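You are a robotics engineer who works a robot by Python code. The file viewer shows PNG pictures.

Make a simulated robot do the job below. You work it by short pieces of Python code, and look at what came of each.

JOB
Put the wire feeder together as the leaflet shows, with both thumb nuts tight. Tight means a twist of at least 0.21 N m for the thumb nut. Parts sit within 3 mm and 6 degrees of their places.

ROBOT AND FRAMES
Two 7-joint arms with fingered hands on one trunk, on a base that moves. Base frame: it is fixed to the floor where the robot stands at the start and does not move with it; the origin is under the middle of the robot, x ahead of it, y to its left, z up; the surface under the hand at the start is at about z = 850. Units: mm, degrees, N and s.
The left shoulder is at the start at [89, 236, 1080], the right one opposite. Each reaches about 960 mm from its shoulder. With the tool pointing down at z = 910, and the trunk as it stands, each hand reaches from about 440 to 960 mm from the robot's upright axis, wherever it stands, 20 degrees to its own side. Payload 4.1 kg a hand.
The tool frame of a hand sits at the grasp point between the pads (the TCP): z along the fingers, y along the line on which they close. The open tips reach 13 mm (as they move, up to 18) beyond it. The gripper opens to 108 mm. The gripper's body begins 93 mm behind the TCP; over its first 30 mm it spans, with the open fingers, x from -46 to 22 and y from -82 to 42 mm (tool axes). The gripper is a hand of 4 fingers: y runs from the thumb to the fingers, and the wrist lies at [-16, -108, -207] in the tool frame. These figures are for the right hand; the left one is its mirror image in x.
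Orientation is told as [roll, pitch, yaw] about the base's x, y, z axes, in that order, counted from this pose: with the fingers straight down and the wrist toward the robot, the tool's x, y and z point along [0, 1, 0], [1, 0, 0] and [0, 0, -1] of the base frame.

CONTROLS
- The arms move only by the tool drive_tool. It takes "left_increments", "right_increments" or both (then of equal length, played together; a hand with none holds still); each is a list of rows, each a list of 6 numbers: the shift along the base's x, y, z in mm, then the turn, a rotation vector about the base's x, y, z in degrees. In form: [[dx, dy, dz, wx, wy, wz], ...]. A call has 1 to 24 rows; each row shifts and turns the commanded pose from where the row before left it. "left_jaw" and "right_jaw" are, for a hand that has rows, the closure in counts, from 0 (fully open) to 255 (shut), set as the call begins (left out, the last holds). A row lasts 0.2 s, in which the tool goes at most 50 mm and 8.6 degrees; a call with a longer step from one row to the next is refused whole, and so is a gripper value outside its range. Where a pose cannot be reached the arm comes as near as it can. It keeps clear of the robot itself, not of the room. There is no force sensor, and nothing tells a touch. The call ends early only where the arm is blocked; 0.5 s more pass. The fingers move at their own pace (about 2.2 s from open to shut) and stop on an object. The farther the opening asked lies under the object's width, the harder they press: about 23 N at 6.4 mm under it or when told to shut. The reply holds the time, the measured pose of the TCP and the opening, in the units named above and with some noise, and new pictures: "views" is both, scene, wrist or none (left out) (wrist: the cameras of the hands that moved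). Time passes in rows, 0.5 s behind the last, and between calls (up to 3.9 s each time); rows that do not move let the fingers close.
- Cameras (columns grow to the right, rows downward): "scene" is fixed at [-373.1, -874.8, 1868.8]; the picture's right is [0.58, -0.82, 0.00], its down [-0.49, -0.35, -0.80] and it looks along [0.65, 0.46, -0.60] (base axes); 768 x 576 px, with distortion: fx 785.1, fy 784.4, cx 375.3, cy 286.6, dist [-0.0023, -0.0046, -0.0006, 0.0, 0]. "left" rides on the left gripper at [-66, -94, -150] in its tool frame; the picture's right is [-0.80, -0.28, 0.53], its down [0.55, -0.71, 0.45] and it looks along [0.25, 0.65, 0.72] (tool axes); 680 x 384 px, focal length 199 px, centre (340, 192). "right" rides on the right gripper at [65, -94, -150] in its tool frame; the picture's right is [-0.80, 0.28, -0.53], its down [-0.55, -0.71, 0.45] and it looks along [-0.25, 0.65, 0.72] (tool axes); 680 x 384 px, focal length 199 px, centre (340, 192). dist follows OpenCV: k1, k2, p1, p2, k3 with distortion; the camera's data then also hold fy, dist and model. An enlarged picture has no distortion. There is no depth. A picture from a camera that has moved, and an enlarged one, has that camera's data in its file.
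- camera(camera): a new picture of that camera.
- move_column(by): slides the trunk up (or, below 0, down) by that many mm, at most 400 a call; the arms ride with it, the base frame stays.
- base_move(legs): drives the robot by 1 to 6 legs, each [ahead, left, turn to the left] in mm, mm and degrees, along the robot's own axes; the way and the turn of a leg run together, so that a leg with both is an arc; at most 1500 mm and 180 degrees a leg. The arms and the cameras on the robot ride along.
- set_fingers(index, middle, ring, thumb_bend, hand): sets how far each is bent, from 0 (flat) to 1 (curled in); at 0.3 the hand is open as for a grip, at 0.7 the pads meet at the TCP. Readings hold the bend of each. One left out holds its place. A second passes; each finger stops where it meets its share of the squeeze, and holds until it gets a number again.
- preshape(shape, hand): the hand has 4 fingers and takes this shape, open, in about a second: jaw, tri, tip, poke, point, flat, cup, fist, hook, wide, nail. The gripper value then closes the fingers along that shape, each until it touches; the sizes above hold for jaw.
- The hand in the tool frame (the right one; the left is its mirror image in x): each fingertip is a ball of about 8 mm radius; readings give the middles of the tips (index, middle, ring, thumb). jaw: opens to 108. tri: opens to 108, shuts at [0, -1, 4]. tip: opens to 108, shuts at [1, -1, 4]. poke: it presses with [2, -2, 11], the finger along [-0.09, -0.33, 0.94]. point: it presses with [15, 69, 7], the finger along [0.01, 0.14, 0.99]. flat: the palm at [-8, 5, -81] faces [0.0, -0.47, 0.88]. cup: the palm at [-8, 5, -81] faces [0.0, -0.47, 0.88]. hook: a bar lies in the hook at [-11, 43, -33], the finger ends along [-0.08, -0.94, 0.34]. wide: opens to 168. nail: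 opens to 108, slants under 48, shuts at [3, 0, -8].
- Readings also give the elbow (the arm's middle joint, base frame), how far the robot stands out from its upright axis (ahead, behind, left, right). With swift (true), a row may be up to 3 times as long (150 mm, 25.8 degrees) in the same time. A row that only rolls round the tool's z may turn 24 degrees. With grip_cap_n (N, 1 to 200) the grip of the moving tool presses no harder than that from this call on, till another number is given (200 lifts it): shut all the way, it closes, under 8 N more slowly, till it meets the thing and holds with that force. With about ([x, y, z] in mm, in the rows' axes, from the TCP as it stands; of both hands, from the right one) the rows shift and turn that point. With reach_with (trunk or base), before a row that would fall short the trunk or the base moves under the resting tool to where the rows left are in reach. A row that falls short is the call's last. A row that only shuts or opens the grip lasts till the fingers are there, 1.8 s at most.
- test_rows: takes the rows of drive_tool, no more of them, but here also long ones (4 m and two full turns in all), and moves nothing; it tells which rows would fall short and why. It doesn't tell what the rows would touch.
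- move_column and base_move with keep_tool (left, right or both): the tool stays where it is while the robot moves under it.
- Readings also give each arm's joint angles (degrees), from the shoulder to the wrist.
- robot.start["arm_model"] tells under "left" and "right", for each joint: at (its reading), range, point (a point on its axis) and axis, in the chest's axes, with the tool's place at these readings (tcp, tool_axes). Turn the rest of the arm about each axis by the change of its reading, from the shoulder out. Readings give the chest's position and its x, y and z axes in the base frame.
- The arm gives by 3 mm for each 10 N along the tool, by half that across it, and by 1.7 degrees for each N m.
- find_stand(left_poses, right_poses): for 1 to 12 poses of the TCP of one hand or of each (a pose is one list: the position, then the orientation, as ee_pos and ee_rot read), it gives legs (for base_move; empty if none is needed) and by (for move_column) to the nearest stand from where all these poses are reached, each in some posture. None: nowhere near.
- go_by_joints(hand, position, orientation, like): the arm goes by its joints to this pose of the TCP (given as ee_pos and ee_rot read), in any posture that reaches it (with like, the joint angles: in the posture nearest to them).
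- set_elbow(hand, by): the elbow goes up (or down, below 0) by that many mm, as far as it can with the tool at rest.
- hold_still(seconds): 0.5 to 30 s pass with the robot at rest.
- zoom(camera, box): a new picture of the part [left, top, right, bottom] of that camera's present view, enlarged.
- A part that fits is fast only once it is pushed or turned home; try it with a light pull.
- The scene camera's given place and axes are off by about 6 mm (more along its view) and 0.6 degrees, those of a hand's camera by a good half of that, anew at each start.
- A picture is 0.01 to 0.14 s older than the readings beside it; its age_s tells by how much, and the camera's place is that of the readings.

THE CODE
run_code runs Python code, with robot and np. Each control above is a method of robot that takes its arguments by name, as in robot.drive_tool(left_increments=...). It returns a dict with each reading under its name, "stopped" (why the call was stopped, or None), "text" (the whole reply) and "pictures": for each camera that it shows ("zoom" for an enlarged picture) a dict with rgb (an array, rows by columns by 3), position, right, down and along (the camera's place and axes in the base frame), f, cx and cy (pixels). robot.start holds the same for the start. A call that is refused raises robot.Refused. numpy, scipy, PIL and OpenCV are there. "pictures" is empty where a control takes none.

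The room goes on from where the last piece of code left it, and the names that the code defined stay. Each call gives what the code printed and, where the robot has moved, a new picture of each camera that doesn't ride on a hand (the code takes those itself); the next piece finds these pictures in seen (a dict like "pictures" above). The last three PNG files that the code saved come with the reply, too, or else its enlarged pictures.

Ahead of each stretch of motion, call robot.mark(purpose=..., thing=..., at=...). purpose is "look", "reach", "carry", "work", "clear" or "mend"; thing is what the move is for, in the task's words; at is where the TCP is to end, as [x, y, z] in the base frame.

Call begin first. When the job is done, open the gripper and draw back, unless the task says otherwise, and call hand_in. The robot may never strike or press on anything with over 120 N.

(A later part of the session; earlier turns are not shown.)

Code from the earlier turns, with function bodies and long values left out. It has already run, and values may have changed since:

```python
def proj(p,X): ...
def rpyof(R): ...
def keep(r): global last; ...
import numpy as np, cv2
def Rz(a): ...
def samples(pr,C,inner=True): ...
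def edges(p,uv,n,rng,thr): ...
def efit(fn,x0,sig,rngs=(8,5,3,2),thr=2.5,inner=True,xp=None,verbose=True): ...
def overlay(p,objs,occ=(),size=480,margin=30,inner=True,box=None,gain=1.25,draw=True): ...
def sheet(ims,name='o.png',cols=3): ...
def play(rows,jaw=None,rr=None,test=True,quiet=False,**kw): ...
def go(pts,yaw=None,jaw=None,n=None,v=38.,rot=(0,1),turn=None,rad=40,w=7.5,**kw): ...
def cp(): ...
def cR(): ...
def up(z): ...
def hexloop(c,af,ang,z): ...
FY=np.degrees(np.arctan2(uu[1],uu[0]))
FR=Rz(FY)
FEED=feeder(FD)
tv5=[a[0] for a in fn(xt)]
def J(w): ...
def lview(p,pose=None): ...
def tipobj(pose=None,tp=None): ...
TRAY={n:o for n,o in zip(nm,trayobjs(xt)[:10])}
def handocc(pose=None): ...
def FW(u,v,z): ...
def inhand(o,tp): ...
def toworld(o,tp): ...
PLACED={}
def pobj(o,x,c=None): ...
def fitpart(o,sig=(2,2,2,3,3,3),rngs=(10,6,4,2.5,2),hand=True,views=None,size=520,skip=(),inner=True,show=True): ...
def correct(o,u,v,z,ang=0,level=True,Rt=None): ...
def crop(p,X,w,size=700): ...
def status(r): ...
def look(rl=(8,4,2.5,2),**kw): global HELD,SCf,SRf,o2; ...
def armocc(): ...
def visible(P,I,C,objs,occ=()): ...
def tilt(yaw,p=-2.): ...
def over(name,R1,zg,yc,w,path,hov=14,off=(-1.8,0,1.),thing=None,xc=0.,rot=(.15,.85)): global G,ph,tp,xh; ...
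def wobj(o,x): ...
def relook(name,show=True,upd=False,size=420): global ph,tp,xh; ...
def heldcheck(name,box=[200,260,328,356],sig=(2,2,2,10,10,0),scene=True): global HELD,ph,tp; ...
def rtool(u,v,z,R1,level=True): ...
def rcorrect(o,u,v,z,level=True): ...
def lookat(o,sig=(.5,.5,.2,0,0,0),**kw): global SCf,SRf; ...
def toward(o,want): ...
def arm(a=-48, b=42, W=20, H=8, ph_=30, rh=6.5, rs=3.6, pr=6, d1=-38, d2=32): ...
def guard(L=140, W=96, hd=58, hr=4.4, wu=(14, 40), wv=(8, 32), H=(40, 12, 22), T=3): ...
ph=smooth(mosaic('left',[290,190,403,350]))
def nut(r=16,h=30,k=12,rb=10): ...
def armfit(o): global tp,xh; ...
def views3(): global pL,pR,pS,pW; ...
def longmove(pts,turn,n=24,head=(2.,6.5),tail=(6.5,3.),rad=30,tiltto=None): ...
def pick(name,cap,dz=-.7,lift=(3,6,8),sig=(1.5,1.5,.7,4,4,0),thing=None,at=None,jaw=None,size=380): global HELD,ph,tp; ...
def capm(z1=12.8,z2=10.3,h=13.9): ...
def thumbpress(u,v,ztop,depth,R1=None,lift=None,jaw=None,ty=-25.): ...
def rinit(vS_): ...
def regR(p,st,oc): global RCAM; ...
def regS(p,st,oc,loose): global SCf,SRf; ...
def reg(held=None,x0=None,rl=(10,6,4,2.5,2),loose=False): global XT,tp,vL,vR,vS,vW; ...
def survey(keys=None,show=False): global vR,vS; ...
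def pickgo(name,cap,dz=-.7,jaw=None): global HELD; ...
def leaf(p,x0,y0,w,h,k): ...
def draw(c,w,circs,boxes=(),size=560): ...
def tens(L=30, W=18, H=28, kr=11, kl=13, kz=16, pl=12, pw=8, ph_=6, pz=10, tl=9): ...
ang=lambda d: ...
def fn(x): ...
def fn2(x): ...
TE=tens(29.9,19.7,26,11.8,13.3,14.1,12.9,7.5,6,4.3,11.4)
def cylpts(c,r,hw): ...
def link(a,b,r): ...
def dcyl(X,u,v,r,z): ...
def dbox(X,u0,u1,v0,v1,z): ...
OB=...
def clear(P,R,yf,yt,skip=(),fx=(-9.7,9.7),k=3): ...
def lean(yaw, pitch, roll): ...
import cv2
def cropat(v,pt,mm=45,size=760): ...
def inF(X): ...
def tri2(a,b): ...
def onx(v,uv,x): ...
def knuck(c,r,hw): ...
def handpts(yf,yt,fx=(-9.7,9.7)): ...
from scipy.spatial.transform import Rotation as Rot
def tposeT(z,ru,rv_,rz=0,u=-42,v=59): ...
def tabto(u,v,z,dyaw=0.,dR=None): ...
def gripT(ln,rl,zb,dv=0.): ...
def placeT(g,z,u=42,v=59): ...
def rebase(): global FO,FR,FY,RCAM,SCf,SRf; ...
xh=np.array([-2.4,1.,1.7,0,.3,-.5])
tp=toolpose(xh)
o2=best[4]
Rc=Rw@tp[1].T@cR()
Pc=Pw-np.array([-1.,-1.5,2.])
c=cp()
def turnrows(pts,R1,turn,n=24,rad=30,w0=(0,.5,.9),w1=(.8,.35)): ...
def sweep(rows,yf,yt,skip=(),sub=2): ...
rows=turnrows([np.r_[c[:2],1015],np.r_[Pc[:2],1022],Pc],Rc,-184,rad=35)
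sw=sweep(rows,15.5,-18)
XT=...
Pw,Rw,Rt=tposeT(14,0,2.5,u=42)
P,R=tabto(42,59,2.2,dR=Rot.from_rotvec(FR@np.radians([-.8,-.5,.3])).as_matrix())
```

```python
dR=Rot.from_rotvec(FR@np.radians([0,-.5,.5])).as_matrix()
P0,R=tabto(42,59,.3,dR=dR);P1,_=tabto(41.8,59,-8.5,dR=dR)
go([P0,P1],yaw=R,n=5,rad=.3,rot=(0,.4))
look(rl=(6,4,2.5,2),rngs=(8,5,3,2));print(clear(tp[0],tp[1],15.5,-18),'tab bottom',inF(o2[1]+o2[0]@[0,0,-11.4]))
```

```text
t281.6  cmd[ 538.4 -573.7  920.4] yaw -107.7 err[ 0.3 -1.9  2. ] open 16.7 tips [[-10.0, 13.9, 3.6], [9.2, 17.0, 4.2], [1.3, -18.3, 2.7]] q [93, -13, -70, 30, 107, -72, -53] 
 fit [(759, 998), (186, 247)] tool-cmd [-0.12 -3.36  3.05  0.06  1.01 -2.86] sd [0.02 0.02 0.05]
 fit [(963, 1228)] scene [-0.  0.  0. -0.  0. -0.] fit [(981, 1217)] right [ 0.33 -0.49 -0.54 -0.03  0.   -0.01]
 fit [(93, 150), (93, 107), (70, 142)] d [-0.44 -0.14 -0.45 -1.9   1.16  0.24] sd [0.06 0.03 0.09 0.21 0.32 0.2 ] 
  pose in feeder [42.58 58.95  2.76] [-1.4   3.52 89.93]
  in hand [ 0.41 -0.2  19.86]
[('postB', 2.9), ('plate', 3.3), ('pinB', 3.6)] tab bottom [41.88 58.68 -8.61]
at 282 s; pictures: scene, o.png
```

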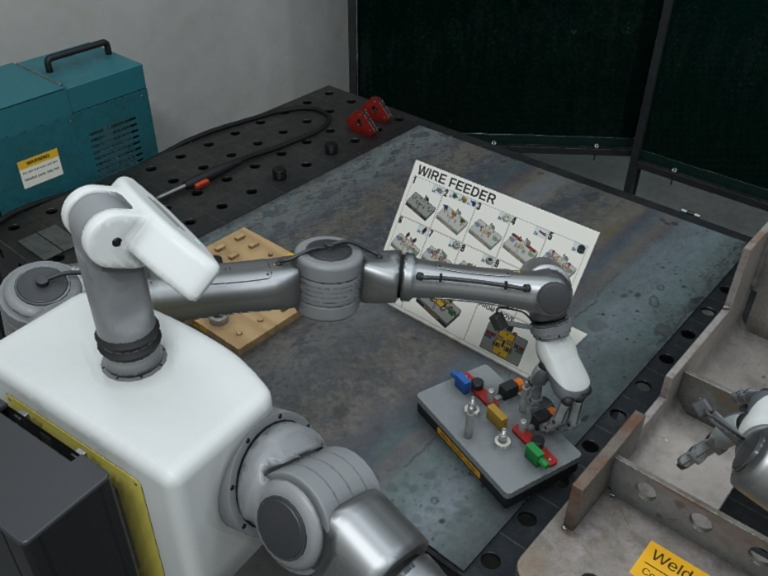

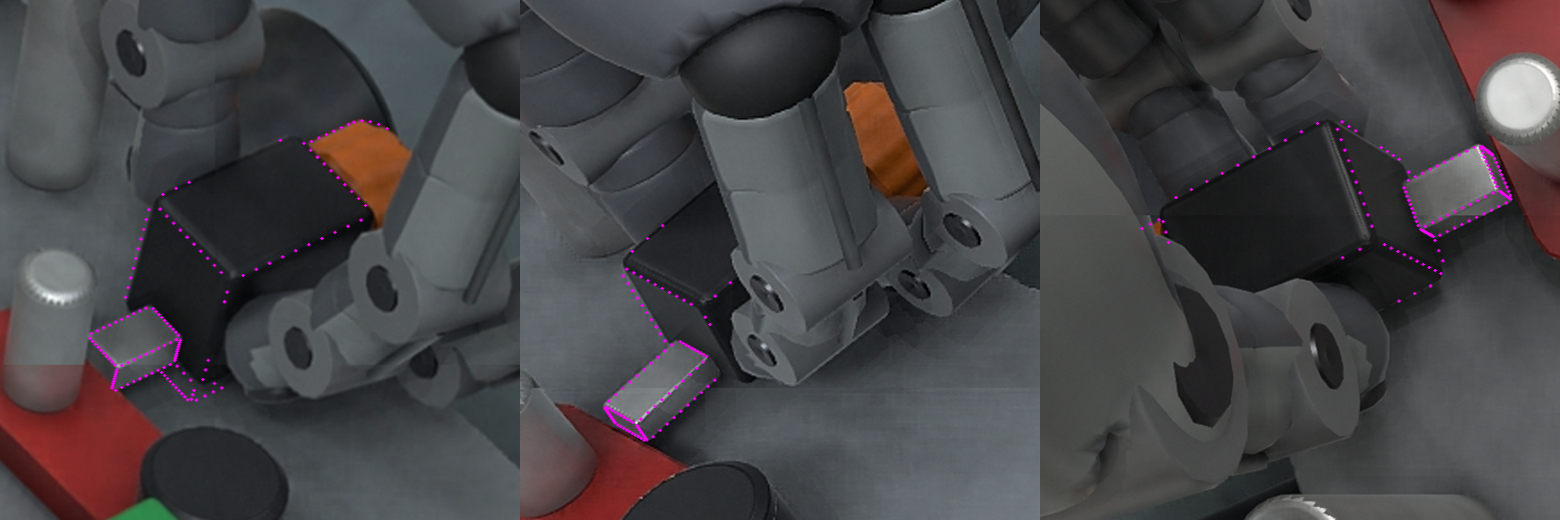

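```python
U=FR[:,0];V=FR[:,1]
Pg,Rg=cp().copy(),cR().copy();XTg=XT.copy()
robot.mark(purpose='work',thing='press right tensioner home',at=(cp()+U*20+up(10)).round().tolist())
play([np.r_[U*1.6+up(.5),0,0,0]],jaw=J(24),grip_cap_n=200,quiet=True)
R1=Rot.from_rotvec(np.radians(-5)*V).as_matrix()@cR()
Rtrue=Rot.from_rotvec(np.radians(-5)*V).as_matrix()@tp[1]
T=FW(42,58,26)-Rtrue@np.array([.7,-24,14.3])-XT[:3];c=cp()
pts=[np.r_[c[:2],T[2]+8],T+up(8),T+up(1.5)]
print(T-c,clear(T+XT[:3],Rtrue,19,-21))
go(pts,yaw=R1,n=7,rad=6,rot=(.35,.9),quiet=True)
play([[0,0,-2.75,0,0,0]]*4+[[0,0,5.5,0,0,0]]*3)
views3();HELD=None;reg(None,x0=XT,rl=(12,8,4,2.5,2),loose=True);o2=fitpart((FR@Rz(90),FW(42,59,0),TE),rngs=(8,5,3,2))
```

```text
[ -8.2  -17.48  15.32] [('bcR', 15.0), ('pinB', 19.6), ('plate', 20.4)]
t286.3  cmd[ 529.6 -592.6  943.2] yaw -107.8 err[-0.4 -3.6  1.8] open 22.2 tips [[-9.7, 18.7, 4.1], [9.4, 18.2, 4.0], [1.3, -19.8, 2.5]] q [94, -11, -70, 36, 112, -70, -51] 
 fit [(736, 972), (211, 311)] tool-cmd [-1.22 -2.22  3.42 -0.01  0.71 -2.54] sd [0.04 0.03 0.08]
 fit [(984, 1273)] scene [-0.22  0.1   0.15 -0.02  0.    0.01] fit [(995, 1233)] right [ 0.47 -0.58 -0.67 -0.01 -0.01 -0.  ]
 fit [(110, 172), (80, 129), (99, 170)] d [ 0.07 -0.19  0.42  0.98  0.66  0.26] sd [0.03 0.04 0.08 0.22 0.17 0.11] 
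  pose in feeder [41.95 58.98  0.42] [ 0.98  0.67 90.25]
at 286 s; pictures: scene, o.png
```

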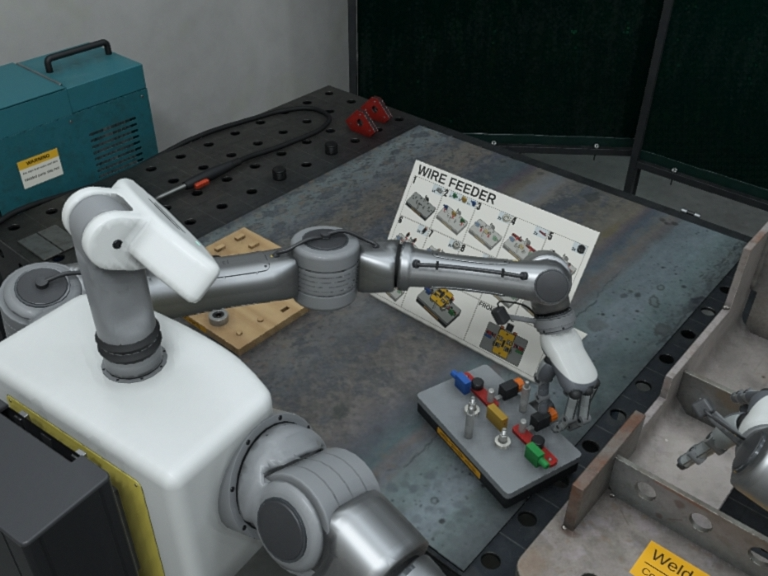

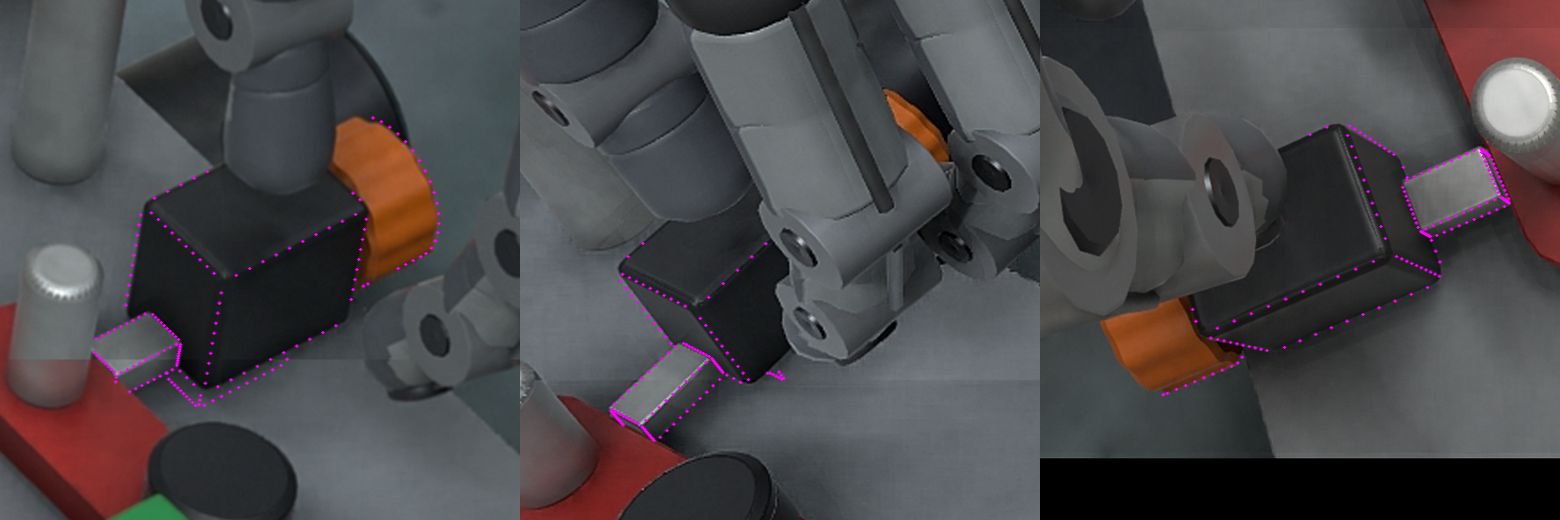

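```python
PLACED['tR']=o2;OB['tR']=('b',32,52,44,88,26)
for ln in (12,14,16):
    Rw=lean(FY,ln,0)
    for zb in (17,18):
        for du in (0,1,2):
            Pw=FW(42+du,59,zb)-Rw@np.array([0,-1,3.5])
            print(ln,zb,du,clear(Pw,Rw,18.5,-20.2,k=3),inF(Pw+Rw@[0,-20.2,3]).round(1),inF(Pw+Rw@[0,18.5,4]).round(1))
```

```text
12 17 0 [('postB', -0.3), ('plate', 1.0), ('tR', 1.1)] [23.3 59.  21.5] [61.  59.  12.5]
12 17 1 [('tR', 0.1), ('postB', 0.7), ('plate', 1.0)] [24.3 59.  21.5] [62.  59.  12.5]
12 17 2 [('tR', -0.9), ('plate', 1.0), ('postB', 1.7)] [25.3 59.  21.5] [63.  59.  12.5]
12 18 0 [('postB', -0.3), ('tR', 1.1), ('pinB', 1.2)] [23.3 59.  22.5] [61.  59.  13.5]
12 18 1 [('tR', 0.1), ('postB', 0.7), ('plate', 2.0)] [24.3 59.  22.5] [62.  59.  13.5]
12 18 2 [('tR', -0.9), ('postB', 1.7), ('plate', 2.0)] [25.3 59.  22.5] [63.  59.  13.5]
14 17 0 [('plate', 0.2), ('tR', 1.0), ('postB', 1.0)] [23.5 59.  22.1] [60.8 59.  11.8]
14 17 1 [('tR', -0.0), ('plate', 0.2), ('postB', 2.0)] [24.5 59.  22.1] [61.8 59.  11.8]
14 17 2 [('tR', -1.0), ('plate', 0.2), ('postB', 3.0)] [25.5 59.  22.1] [62.8 59.  11.8]
14 18 0 [('tR', 1.0), ('postB', 1.0), ('plate', 1.2)] [23.5 59.  23.1] [60.8 59.  12.8]
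14 18 1 [('tR', -0.0), ('plate', 1.2), ('postB', 2.0)] [24.5 59.  23.1] [61.8 59.  12.8]
14 18 2 [('tR', -1.0), ('plate', 1.2), ('postB', 3.0)] [25.5 59.  23.1] [62.8 59.  12.8]
16 17 0 [('plate', -0.5), ('tR', 0.7), ('postB', 2.3)] [23.7 59.  22.8] [60.6 59.  11.1]
16 17 1 [('plate', -0.5), ('tR', -0.3), ('postB', 3.3)] [24.7 59.  22.8] [61.6 59.  11.1]
16 17 2 [('tR', -1.1), ('plate', -0.5), ('postB', 4.3)] [25.7 59.  22.8] [62.6 59.  11.1]
16 18 0 [('plate', 0.5), ('tR', 0.7), ('postB', 2.3)] [23.7 59.  23.8] [60.6 59.  12.1]
16 18 1 [('tR', -0.1), ('plate', 0.5), ('postB', 3.3)] [24.7 59.  23.8] [61.6 59.  12.1]
16 18 2 [('tR', -1.1), ('plate', 0.5), ('postB', 4.3)] [25.7 59.  23.8] [62.6 59.  12.1]
at 286 s; pictures: none, as the robot has not moved
```

```python
def wrows(W,P=None,R=None):
    """W: list of (P,R,n): straight pieces from the commanded pose"""
    P=cp().copy() if P is None else P;R=cR().copy() if R is None else R;out=[]
    for Pn,Rn,n in W:
        Rn=R if Rn is None else Rn;w=np.degrees(Rot.from_matrix(Rn@R.T).as_rotvec())
        out+=[np.r_[(np.array(Pn)-P)/n,w/n]]*n;P,R=np.array(Pn,float),Rn
    return np.array(out)
def sweep(rows,yf,yt,skip=(),sub=2,off=None,P=None,R=None,k=4):
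    P=cp().copy() if P is None else P;R=cR().copy() if R is None else R;out={};off=XT[:3] if off is None else off
    for i,r_ in enumerate(np.array(rows)):
        for j in range(sub):
            P=P+r_[:3]/sub;R=Rot.from_rotvec(np.radians(r_[3:]/sub)).as_matrix()@R
            if np.linalg.norm(inF(P)[:2])<230:
                for nm,d in clear(P+off,R,yf,yt,skip=skip,k=3):
                    if nm not in out or d<out[nm][0]: out[nm]=(d,i)
    return sorted(out.items(),key=lambda t:t[1][0])[:k]
Rp=lean(FY+2,-13,0);off=np.array([-1.2,-2,3.]);tc=np.array([.7,-23,14.3])
Tg,Tb,Tl=[FW(u,0,28)-Rp@tc-off for u in (96,0,-96)]
c=cp()
W1=[(c+up(8),None,1),(Tg+up(16),Rp,5),(Tg+up(7),None,1),(Tg+up(2),None,1),(Tg-up(8),None,4),(Tg+up(16),None,2)]
W2=[(Tb+up(16),None,4),(Tb+up(7),None,1),(Tb+up(2),None,1),(Tb-up(8),None,4),(Tb+up(16),None,2)]
W3=[(Tl+up(16),None,4),(Tl+up(7),None,1),(Tl+up(2),None,1),(Tl-up(8),None,4),(Tl+up(16),None,2)]
r1=wrows(W1);r2=wrows(W2,Tg+up(16),Rp);r3=wrows(W3,Tb+up(16),Rp)
nop=lambda W:[w for k,w in enumerate(W) if w[2]!=4 or k<2]
print(sweep(wrows(nop(W1)+nop(W2)+nop(W3)),18.5,-20,off=off,k=9))
print(robot.test_rows(left_increments=r1.tolist())['text'][:60])
# hex shafts
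import inspect
print(hexloop((0,0),12,0,22), [f for f in FEED if f[0]=='cyl'])
sheet([cropat(v,FW(u,-20,20),20,380)['rgb'] for u in(-42,42) for v in (vS,vR,vW)],'k.png',cols=3)
```

```text
[('guideR', (1.7, 7)), ('brass', (1.7, 15)), ('guideL', (1.7, 23)), ('thrR', (6.8, 15)), ('rpinR', (7.3, 15)), ('rpinL', (8.4, 23)), ('thrL', (8.4, 23)), ('bcR', (10.8, 7)), ('tR', (11.2, 0))]
every row is in reach
left fingertips at the last pose, as n
[[ 6.93  0.   22.  ]
 [ 3.46  6.   22.  ]
 [-3.46  6.   22.  ]
 [-6.93  0.   22.  ]
 [-3.46 -6.   22.  ]
 [ 3.46 -6.   22.  ]] [('cyl', (np.float64(-42.0), np.float64(-20.0), 22), (0, 0, 1), np.float64(3.9), np.float64(12.5), 1.0), ('cyl', (np.float64(-80.0), np.float64(20.0), 0), (0, 0, 1), np.float64(6.0), np.float64(16.25), 1.5), ('cyl', (np.float64(-112.0), np.float64(20.0), 0), (0, 0, 1), np.float64(3.0), np.float64(8.25), 1.2), ('cyl', (0, np.float64(-58.0), 0), (0, 0, 1), np.float64(6.95), np.float64(55.6), 0.7), ('cyl', (0, np.float64(-58.0), np.float64(55.6)), (0, 0, 1), np.float64(3.97), np.float64(12.399999999999999), 1.5), ('cyl', (np.float64(42.0), np.float64(-20.0), 22), (0, 0, 1), np.float64(3.9), np.float64(12.5), 1.0), ('cyl', (np.float64(80.0), np.float64(20.0), 0), (0, 0, 1), np.float64(6.0), np.float64(16.25), 1.5), ('cyl', (np.float64(112.0), np.float64(20.0), 0), (0, 0, 1), np.float64(3.0), np.float64(8.25), 1.2), ('cyl', (0, np.float64(58.0), 0), (0, 0, 1), np.float64(6.95), np.float64(55.6), 0.7), ('cyl', (0, np.float64(58.0), np.float64(55.6)), (0, 0, 1), np.float64(3.97), np.float64(12.399999999999999), 1.5)]
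at 286 s; pictures: scene, k.png
```

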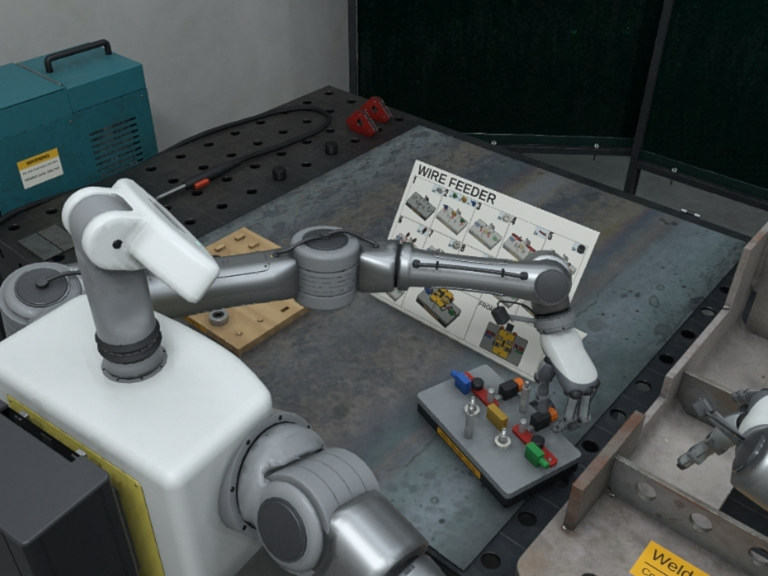

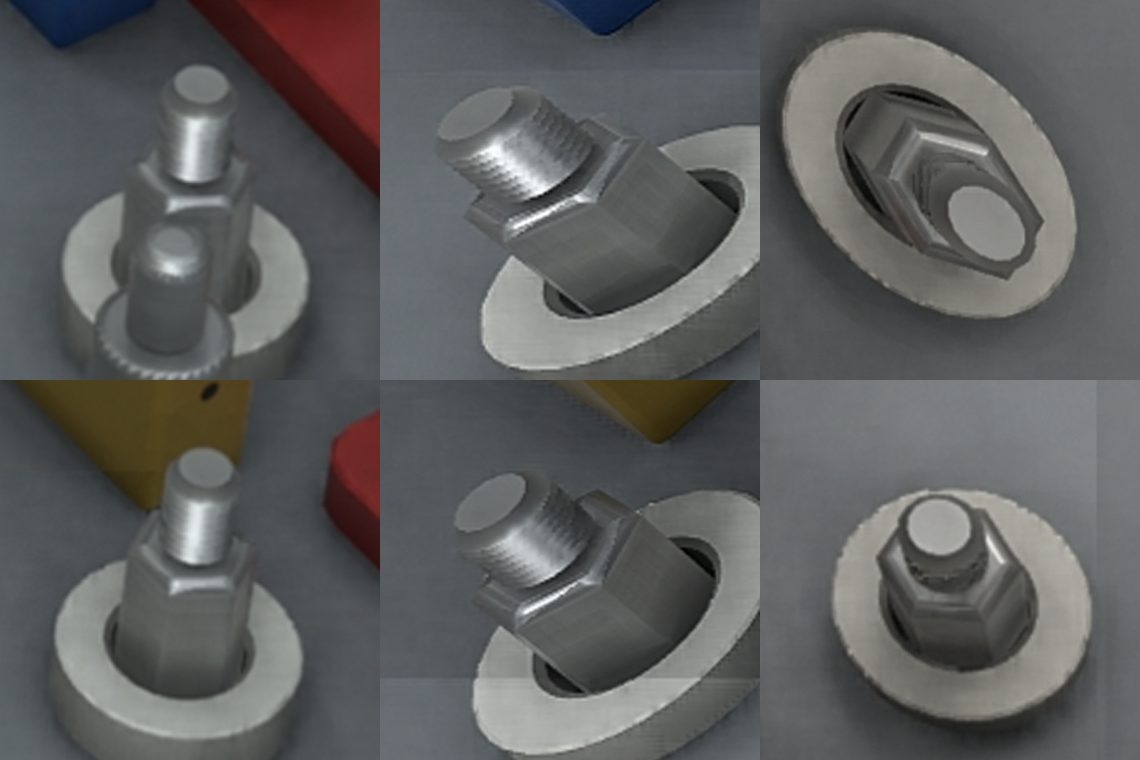

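```python
def drawpts(v,loops,col=(255,0,255)):
    im=np.ascontiguousarray(v['rgb'].copy())
    for L,closed in loops:
        p=np.array([np.ravel(proj(v,X)) for X in L]);cv2.polylines(im,[np.round(p*8).astype(np.int32)],closed,col,1,cv2.LINE_AA,3)
    return im
def hexw(u,ang,af=12,z1=20.8,z0=8):
    a=[FW(*p) for p in hexloop((u,-20),af,ang,z1)];b=[FW(*p) for p in hexloop((u,-20),af,ang,z0)]
    return [(a,True)]+[([p,q],False) for p,q in zip(a,b)]
sheet([drawpts(cropat(v,FW(u,-20,18),16,500),hexw(u,0)) for u in(-42,42) for v in (vS,vR,vW)],'k.png',cols=3)
```

```text
at 286 s; pictures: k.png
```

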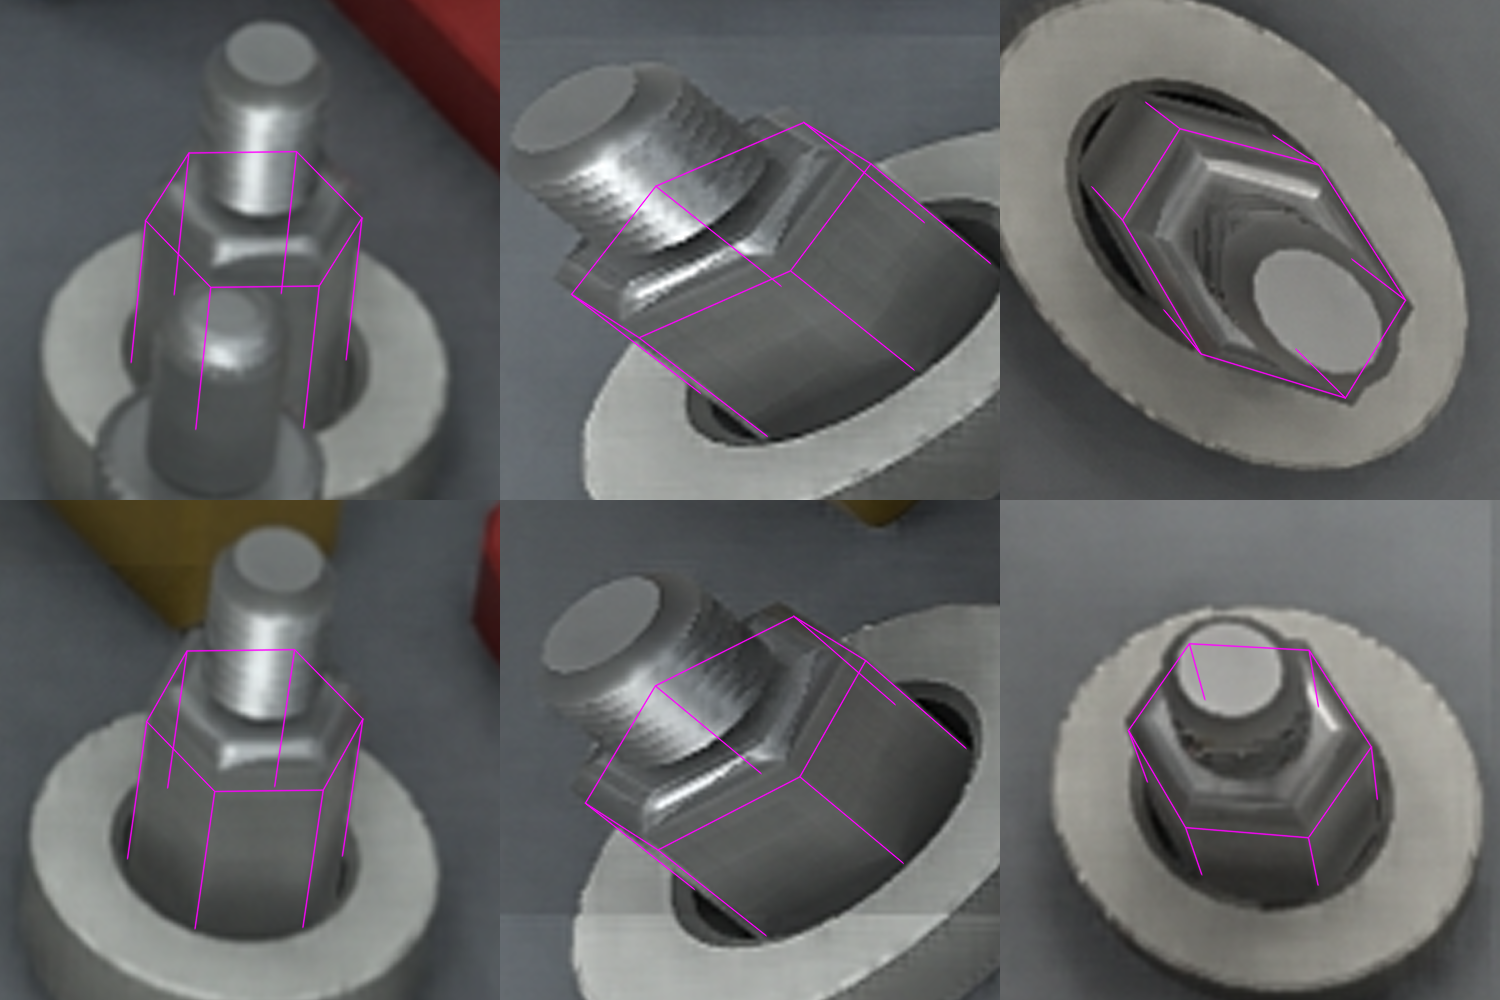

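```python
robot.mark(purpose='work',thing='press green guide home',at=(Tg+off).round().tolist());play(r1)
views3();reg(None,x0=np.r_[off,0,.5,-2.],rl=(12,8,4,2.5,2),loose=True);print('thumb',inF(tp[0]+tp[1]@tc))
sheet([cropat(v,FW(96,0,35),50,420)['rgb'] for v in (vS,vR,vW)],'k.png',cols=3)
```

```text
t289.5  cmd[ 456.6 -613.9  961.3] yaw -111.8 err[-2.4 -1.1  3.3] open 22.6 tips [[-9.7, 18.7, 4.1], [9.4, 18.2, 4.0], [1.3, -19.8, 2.5]] q [87, 5, -73, 71, 116, -48, -46] 
 fit [(438, 634), (136, 191)] tool-cmd [-2.29 -1.38  4.29  0.23  0.02 -2.6 ] sd [0.06 0.06 0.11]
 fit [(810, 1132)] scene [-0.13  0.21  0.14 -0.02  0.04  0.02] fit [(372, 630)] right [ 0.24 -0.14 -0.53 -0.02 -0.07  0.03]
thumb [95.82 -0.41 45.36]
at 289 s; pictures: scene, k.png
```

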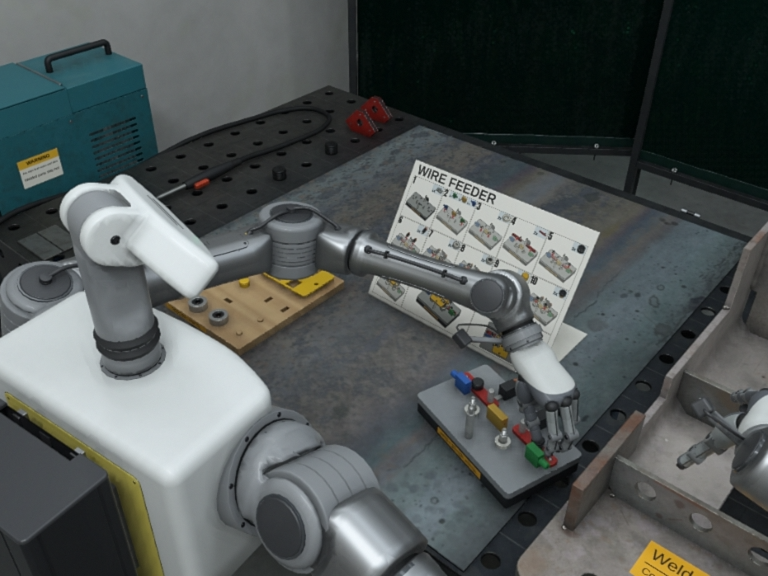

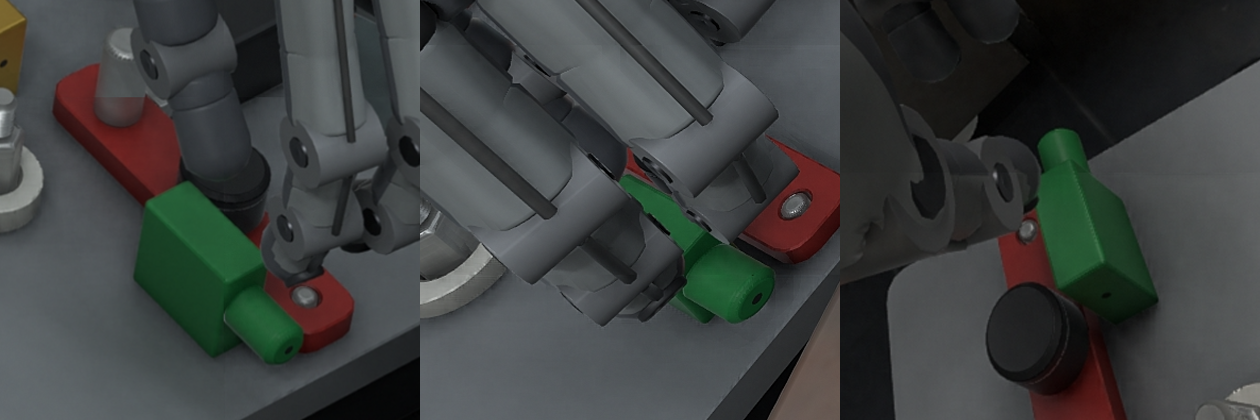

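```python
robot.mark(purpose='work',thing='press brass guide home',at=(Tb+off).round().tolist());play(r2)
robot.mark(purpose='work',thing='press blue guide home',at=(Tl+off).round().tolist());play(r3)
views3();reg(None,x0=XT,rl=(12,8,4,2.5,2),loose=True);print('thumb',inF(tp[0]+tp[1]@tc))
survey(['brass','blue','green','tL','tR'])
# drive roll bores
print([ (k,TRAY[k][1].round(1),TRAY[k][2]) for k in ('dr1','dr2','pr1','pr2')])
sheet([cropat(v,TRAY[k][1]+up(16),24,380)['rgb'] for v in (tv5[1],tv5[0]) for k in ('dr1','dr2','pr1','pr2')],'k.png',cols=4)
```

```text
t292.3  cmd[ 495.3 -526.   961.3] yaw -111.8 err[-2.5  0.   1.8] open 24.0 tips [[-9.7, 18.7, 4.1], [9.4, 18.2, 4.0], [1.3, -19.8, 2.5]] q [84, 16, -73, 78, 120, -51, -51] 
t295.0  cmd[ 534.  -438.2  961.3] yaw -111.8 err[-2.9  0.1  1. ] open 23.0 tips [[-9.7, 18.7, 4.1], [9.4, 18.2, 4.0], [1.3, -19.8, 2.5]] q [80, 24, -70, 80, 122, -58, -58] 
 fit [(651, 883), (388, 676)] tool-cmd [-3.68  0.69  3.76 -0.07 -0.32 -2.8 ] sd [0.06 0.09 0.14]
 fit [(1025, 1373)] scene [ 0.07  0.01 -0.07 -0.05 -0.01 -0.05] fit [(1116, 1487)] right [ 0.1  -0.24 -0.38  0.01 -0.07  0.06]
thumb [-97.46  -2.31  44.79]
 fit [(212, 264)] scene [ 0.03  0.07 -0.08  0.1  -0.05  0.04] fit [(216, 267)] right [ 0.13 -0.1  -0.48 -0.02 -0.03 -0.  ]
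feeder moved [ 0.28 -0.37 -0.45] [-0.01 -0.06 -0.02]
 fit [(68, 81), (78, 90)] brass [0.68 0.02 0.58] [ 0.61 -0.45 -0.24]
 fit [(83, 112), (60, 103)] blue [-96.1   -0.18   0.34] [  0.35   0.12 179.92]
 fit [(100, 118), (90, 113)] green [96.37 -0.42  0.6 ] [-0.22 -0.18  0.71]
 fit [(133, 195), (128, 195)] tL [-41.89  58.46   0.67] [ 0.68  0.32 89.44]
 fit [(152, 201), (171, 217)] tR [42.   58.49  0.44] [-0.44  0.46 90.93]
[('dr1', array([475.4, 288.7, 871. ]), [('cyl', (0, 0, 0), (0, 0, 1), np.float64(19.23871145458926), np.float64(15.638439843163683), 0.6)]), ('dr2', array([468.6, 223.7, 871. ]), [('cyl', (0, 0, 0), (0, 0, 1), np.float64(19.23871145458926), np.float64(15.638439843163683), 0.6)]), ('pr1', array([461.3, 157.7, 871. ]), [('cyl', (0, 0, 0), (0, 0, 1), np.float64(19.126050182826326), np.float64(16.551620371407996), 0.6)]), ('pr2', array([454.2,  91.9, 871. ]), [('cyl', (0, 0, 0), (0, 0, 1), np.float64(19.126050182826326), np.float64(16.551620371407996), 0.6)])]
at 295 s; pictures: scene, k.png
```

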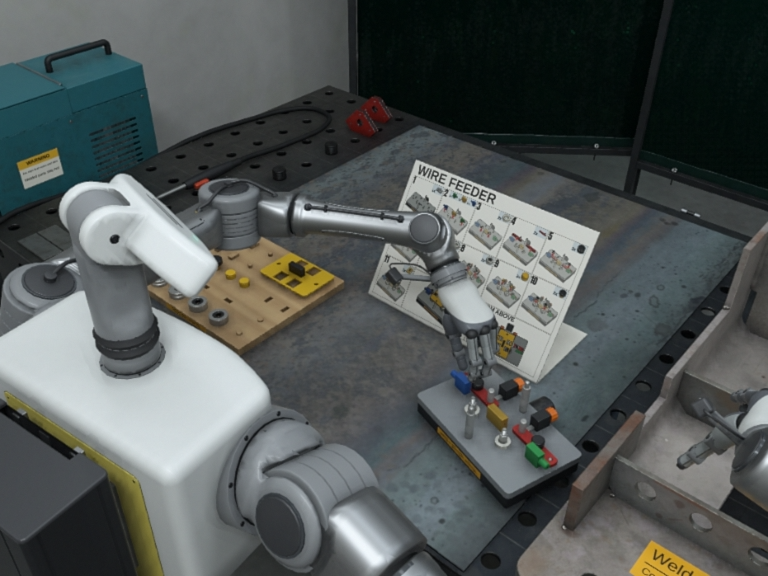

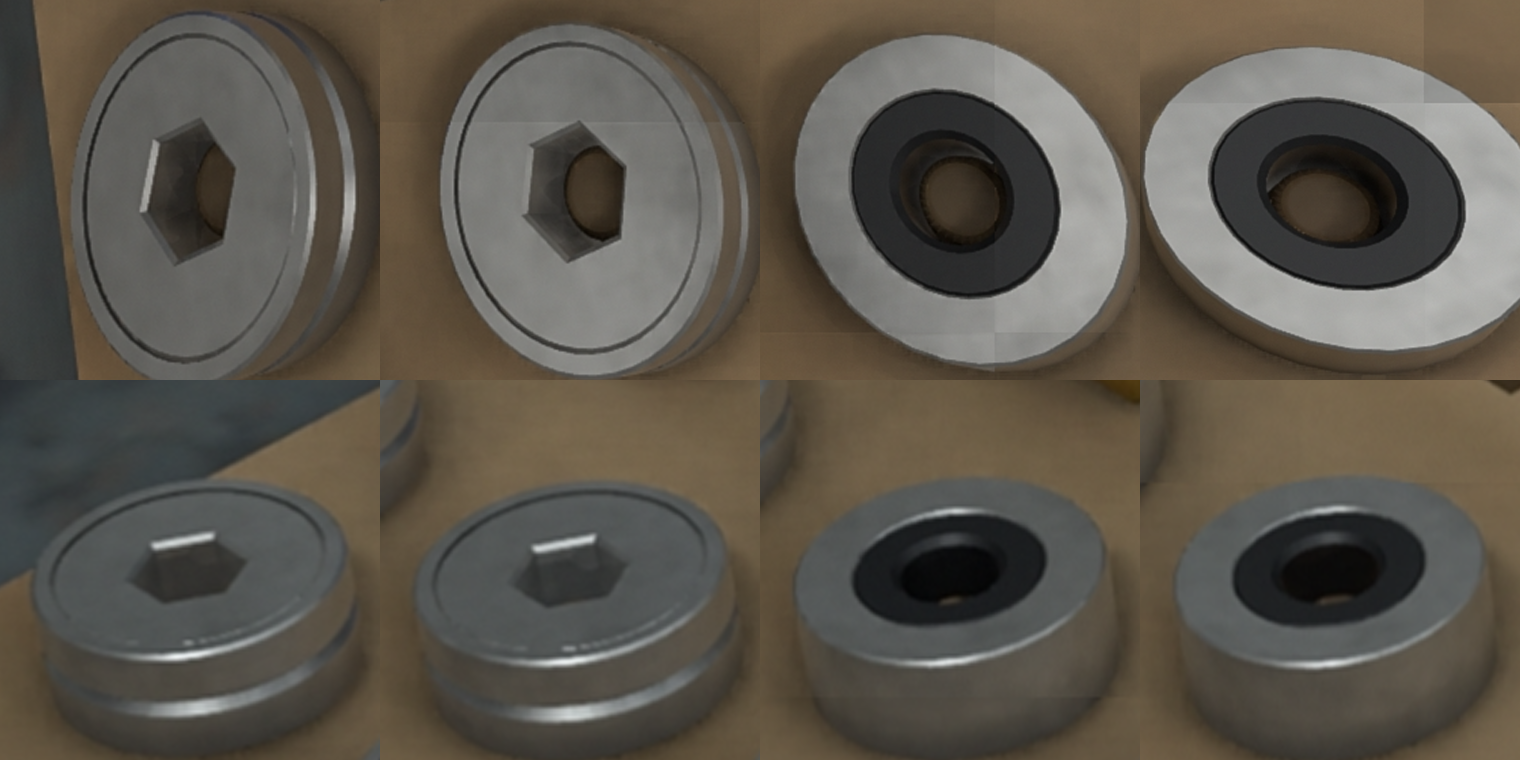

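```python
def onz(v,uv,z):
    d=v['along']+v['right']*(uv[0]-v['cx'])/v['f']+v['down']*(uv[1]-v['cy'])/v['f'];return v['position']+d*(z-v['position'][2])/d[2]
for k,pp in (('dr1',[(202,118),(236,169),(224,237),(176,266),(139,211),(153,141)]),('dr2',[(579-380,120),(626-380,167),(622-380,238),(569-380,263),(522-380,215),(527-380,144)])):
    v=cropat(tv5[1],TRAY[k][1]+up(16),24,380);X=np.array([onz(v,p,887) for p in pp]);c=X.mean(0);d=X-c
    a=np.degrees(np.angle(np.mean(np.exp(6j*np.arctan2(d[:,1],d[:,0]))))/6);print(k,c,np.linalg.norm(d,axis=1).round(2),a,np.degrees(np.arctan2(d[:,1],d[:,0])).round(1))
def rollpose(u,v,z,phi,ln=-1.5,zb=11.7,yc=-1.):
    R=lean(FY+phi,ln,0);return FW(u,v,z+zb)-R@np.array([0,yc,3.6]),R
for u in (42,-42):
  for phi in (-30,-20,-15,-10,-5,0,10,120,135,150,165,170,180,190):
    print(u,phi,[clear(*rollpose(u,-20,z,phi),25+1.5,-27-1.5,skip=('plate',),k=1)[0] for z in (17,14,11,8)])
```

```text
dr1 [475.6  288.95 887.  ] [7.75 7.78 7.55 7.9  8.09 7.89] 24.57753731199158 [ -37.4  -97.5 -152.4  146.    82.8   26. ]
dr2 [468.4  223.26 887.  ] [7.92 7.75 7.94 7.86 7.86 8.13] 24.390691313996168 [ -35.5  -97.  -155.4  145.6   84.3   24.3]
42 -30 [('brass', -7.0), ('brass', -7.0), ('brass', -7.0), ('brass', -7.0)]
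42 -20 [('brass', -3.8), ('brass', -3.8), ('brass', -3.9), ('brass', -4.9)]
42 -15 [('brass', -1.0), ('brass', -2.6), ('brass', -2.6), ('brass', -3.2)]
42 -10 [('brass', -0.1), ('brass', -0.2), ('brass', -0.7), ('brass', -0.8)]
42 -5 [('brass', 2.1), ('brass', 2.1), ('guideR', -0.7), ('guideR', -1.2)]
42 0 [('guideR', 3.3), ('guideR', 2.3), ('guideR', -0.4), ('guideR', -2.6)]
42 10 [('guideR', 5.0), ('guideR', 2.6), ('guideR', -0.1), ('guideR', -1.8)]
42 120 [('brass', -6.1), ('brass', -6.2), ('brass', -6.2), ('brass', -6.2)]
42 135 [('brass', -6.9), ('brass', -7.0), ('brass', -7.0), ('brass', -7.0)]
42 150 [('brass', -5.0), ('brass', -5.0), ('brass', -5.0), ('brass', -5.0)]
42 165 [('brass', -6.8), ('brass', -6.9), ('brass', -6.9), ('brass', -6.9)]
42 170 [('brass', -6.9), ('brass', -7.0), ('brass', -7.0), ('brass', -7.0)]
42 180 [('brass', -2.1), ('brass', -3.3), ('brass', -4.2), ('brass', -4.2)]
42 190 [('brass', 1.0), ('brass', 1.0), ('brass', 1.0), ('brass', -0.4)]
-42 -30 [('pinF', 6.2), ('guideL', 5.3), ('guideL', 4.1), ('guideL', 2.7)]
-42 -20 [('pinF', 3.3), ('pinF', 2.9), ('guideL', 2.1), ('guideL', 0.8)]
-42 -15 [('pinF', 2.8), ('pinF', 2.5), ('pinF', 2.5), ('guideL', 1.4)]
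-42 -10 [('brass', 0.6), ('brass', 0.6), ('brass', 0.6), ('brass', -0.4)]
-42 -5 [('brass', -0.0), ('brass', -1.9), ('brass', -1.9), ('brass', -1.9)]
-42 0 [('brass', -2.5), ('brass', -2.8), ('brass', -4.4), ('brass', -4.4)]
-42 10 [('brass', -6.9), ('brass', -7.0), ('brass', -7.0), ('brass', -7.0)]
-42 120 [('rpinL', -1.1), ('rpinL', -1.4), ('rpinL', -2.9), ('rpinL', -4.8)]
-42 135 [('pinF', 0.3), ('pinF', 0.3), ('pinF', -1.6), ('guideL', -2.6)]
-42 150 [('postF', 1.1), ('pinF', 1.1), ('pinF', -0.8), ('guideL', -1.7)]
-42 165 [('guideL', 5.9), ('guideL', 4.8), ('guideL', 3.5), ('guideL', 2.9)]
-42 170 [('guideL', 5.0), ('guideL', 5.0), ('guideL', 4.3), ('guideL', 3.3)]
-42 180 [('guideL', 3.3), ('guideL', 3.1), ('guideL', 2.3), ('guideL', 1.8)]
-42 190 [('brass', 1.2), ('brass', 0.9), ('brass', 0.7), ('brass', 0.6)]
at 295 s; pictures: none, as the robot has not moved
```

```python
for phi in (5,10,15,20,25): print(phi,[clear(*rollpose(42,-20,z,phi),26.5,-28.5,skip=('plate',),k=1)[0] for z in (17,14,11,8)])
DR=[('cyl',(0,0,0),(0,0,1),19.1,16.,.8),('loop',[tuple(p) for p in hexloop((0,0),13.7,0,16.)])]
for k in('dr1','dr2'): TRAY[k]=(Rz(24.5),TRAY[k][1],DR)
R1=tilt(-25.5,-1.5);c=cp();g0=TRAY['dr2'][1]
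over('dr2',R1,871+11.7+3.8,-1.,54,[c+up(30),c+up(40)+[-8,90,0],np.r_[g0[:2]+[8,-80],975]],hov=15,thing='drive roll',rot=(.1,.85))
```

```text
5 [('guideR', 4.3), ('guideR', 2.4), ('guideR', -0.4), ('guideR', -2.4)]
10 [('guideR', 5.0), ('guideR', 2.6), ('guideR', -0.1), ('guideR', -1.8)]
15 [('guideR', 5.6), ('guideR', 2.6), ('guideR', 0.3), ('guideR', -1.5)]
20 [('postF', 5.5), ('guideR', 2.8), ('guideR', 0.4), ('guideR', -1.5)]
25 [('postF', 2.6), ('pinF', 1.9), ('guideR', 1.0), ('guideR', -0.3)]
t299.6  cmd[471.3 223.3 900.5] yaw -25.5 err[-2.6  2.   3.5] open 49.7 tips [[-10.8, 34.1, 4.5], [9.4, 34.3, 3.9], [3.4, -34.1, 2.6]] q [63, 101, -94, 113, 102, -16, -13] 
 fit [(327, 631), (45, 115)] tool-cmd [-3.02  1.77  2.17  0.15 -0.03 -1.66 -0.18 -0.17] [0.17 0.09 0.26]
at 300 s; pictures: scene, o.png
```

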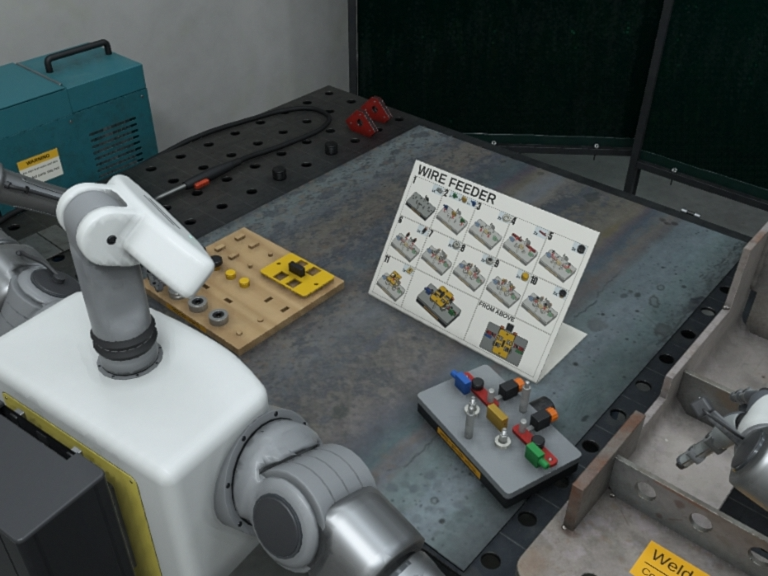

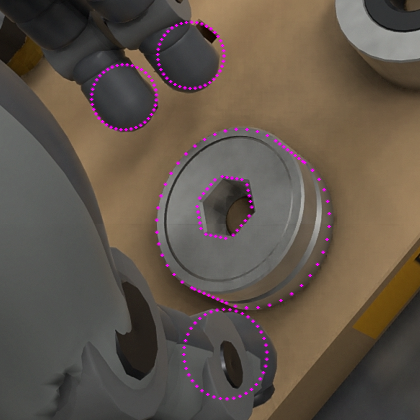

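```python
xh[2]=2.8
pickgo('dr2',12,dz=-.2)
print(last['left_opening'],last['left_fingertips'],last['left_ee_pos'],cp())
sheet([overlay(lview(ph,tp),[toworld(HELD,tp),tipobj(tp)],size=600)])
```

```text
t302.3  cmd[472.5 221.5 883.5] yaw -25.5 err[-2.5  1.7  2.9] open 31.7 tips [[-9.6, 22.7, 4.7], [8.3, 22.1, 4.0], [2.5, -25.9, 2.7]] q [66, 99, -100, 112, 100, -14, -12] 
 fit [(495, 618), (29, 84)] tool-cmd [-1.74  2.31  1.64 -0.31  0.09 -2.39  0.13  1.42] [0.15 0.09 0.22]
in hand [ 0.28 -2.7  14.07]
31.7 [[-9.6, 22.7, 4.7], [8.3, 22.1, 4.0], [27.3, -7.2, -62.7], [2.5, -25.9, 2.7]] [470.0, 223.2, 886.4] [472.47 221.53 883.5 ]
at 302 s; pictures: scene, o.png
```

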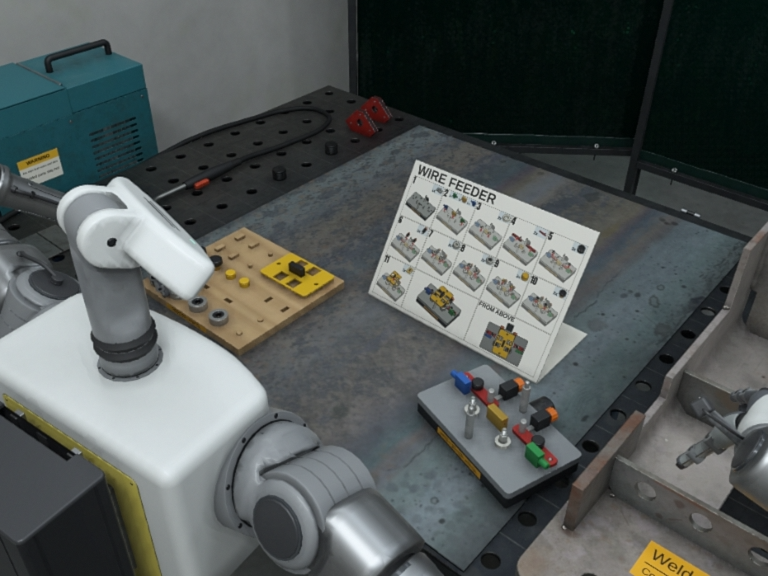

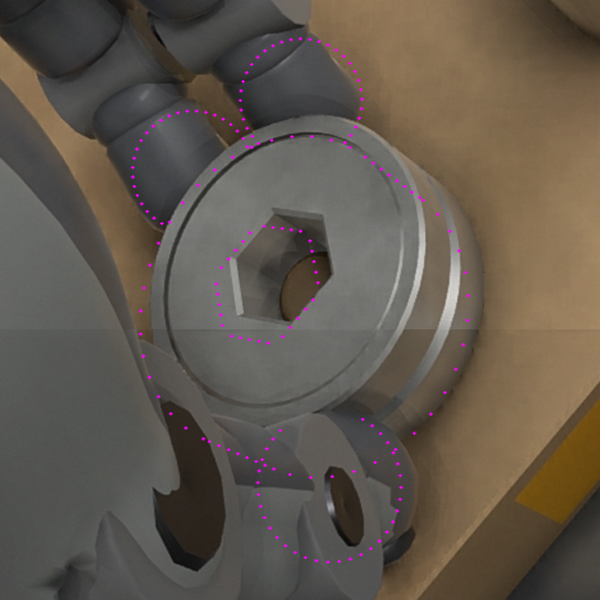

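```python
def circ(r,z,n=48): a=np.linspace(0,2*np.pi,n,endpoint=False);return [(r*np.cos(t),r*np.sin(t),z) for t in a]
vh=lview(ph,tp);cv_=cropat(vh,tp[0]+tp[1]@[0,-1,2],26,900)
sheet([cv_['rgb']],'k.png')
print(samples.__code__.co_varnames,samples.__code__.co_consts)
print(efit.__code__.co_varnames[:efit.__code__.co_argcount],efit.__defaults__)
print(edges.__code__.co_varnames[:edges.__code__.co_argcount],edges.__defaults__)
```

```text
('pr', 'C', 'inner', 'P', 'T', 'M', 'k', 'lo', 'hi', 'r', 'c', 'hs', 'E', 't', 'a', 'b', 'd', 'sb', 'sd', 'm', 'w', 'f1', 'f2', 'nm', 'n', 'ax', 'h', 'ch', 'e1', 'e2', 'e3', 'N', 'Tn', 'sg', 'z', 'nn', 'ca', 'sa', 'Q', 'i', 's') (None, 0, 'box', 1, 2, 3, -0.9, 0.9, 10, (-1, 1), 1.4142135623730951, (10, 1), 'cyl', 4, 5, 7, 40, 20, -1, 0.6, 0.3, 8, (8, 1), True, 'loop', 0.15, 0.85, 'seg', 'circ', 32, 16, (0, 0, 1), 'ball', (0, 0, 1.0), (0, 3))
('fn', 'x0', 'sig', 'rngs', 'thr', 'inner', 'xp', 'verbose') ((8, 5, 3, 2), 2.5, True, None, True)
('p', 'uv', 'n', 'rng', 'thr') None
at 302 s; pictures: k.png
```

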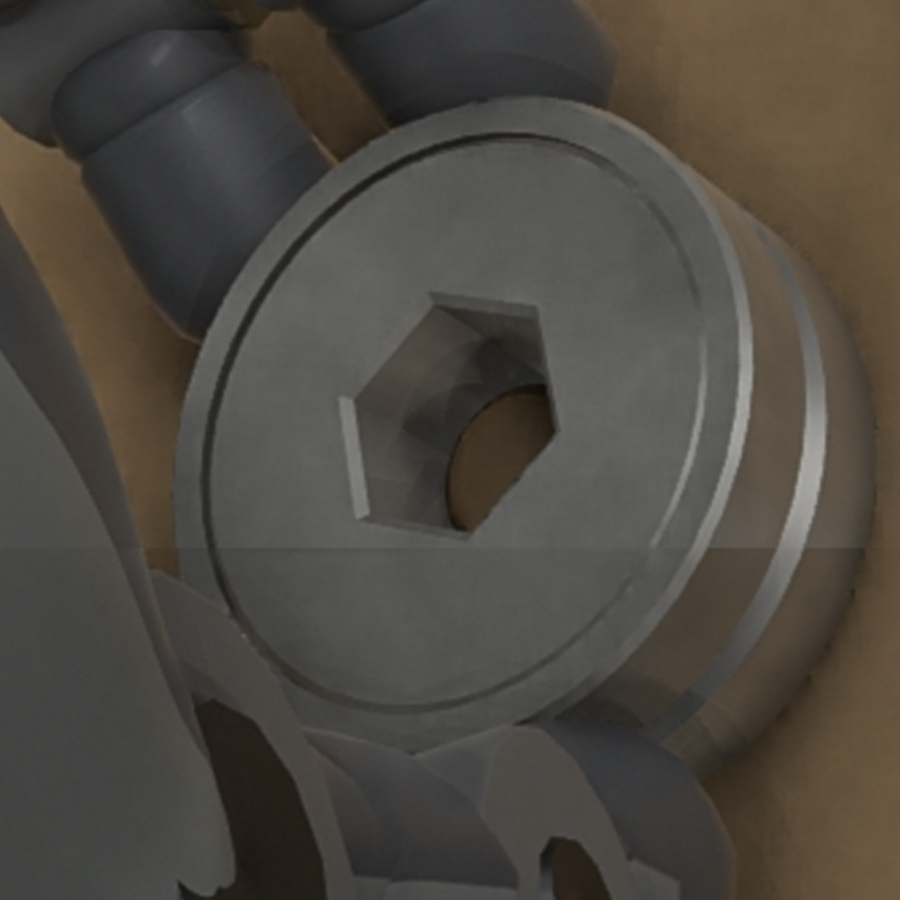

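```python
def hexfrom(v,pp,z):
    X=np.array([onz(v,p,z) for p in pp]);c=X.mean(0);d=X-c
    a=np.degrees(np.angle(np.mean(np.exp(6j*np.arctan2(d[:,1],d[:,0]))))/6);print(c,np.linalg.norm(d,axis=1).round(2),a);return c,a
c_,a_=hexfrom(cv_,[(430,292),(538,306),(557,432),(471,540),(355,519),(338,396)],887)
DR=[('cyl',(0,0,0),(0,0,1),19.,16.,.8),('loop',[tuple(p) for p in hexloop((0,0),13.7,0,16.)])]
o=(Rz(a_),c_-up(16),DR)
x,sd=efit(lambda x:[(vh,[pobj(o,x)],[handocc(tp)])],np.zeros(6),[2,2,2,4,4,4],rngs=(8,5,3,2));o2=pobj(o,x);print(x,sd)
HELD=inhand(o2,tp);print(HELD[1],np.degrees(Rot.from_matrix(o2[0]).as_rotvec()))
sheet([overlay(vh,[o2],[handocc(tp)],size=700)],'k.png')
```

```text
[468.55 222.37 887.  ] [7.78 7.95 7.7  7.9  7.96 8.  ] 23.688662307741836
 fit [(42, 60)] [ 0.17  0.43 -1.42 -2.77 -4.47 -0.53] [0.23 0.45 0.58 0.91 0.57 1.53]
[-3.18 -1.65 15.49] [-2.04  4.89 23.15]
at 302 s; pictures: k.png
```

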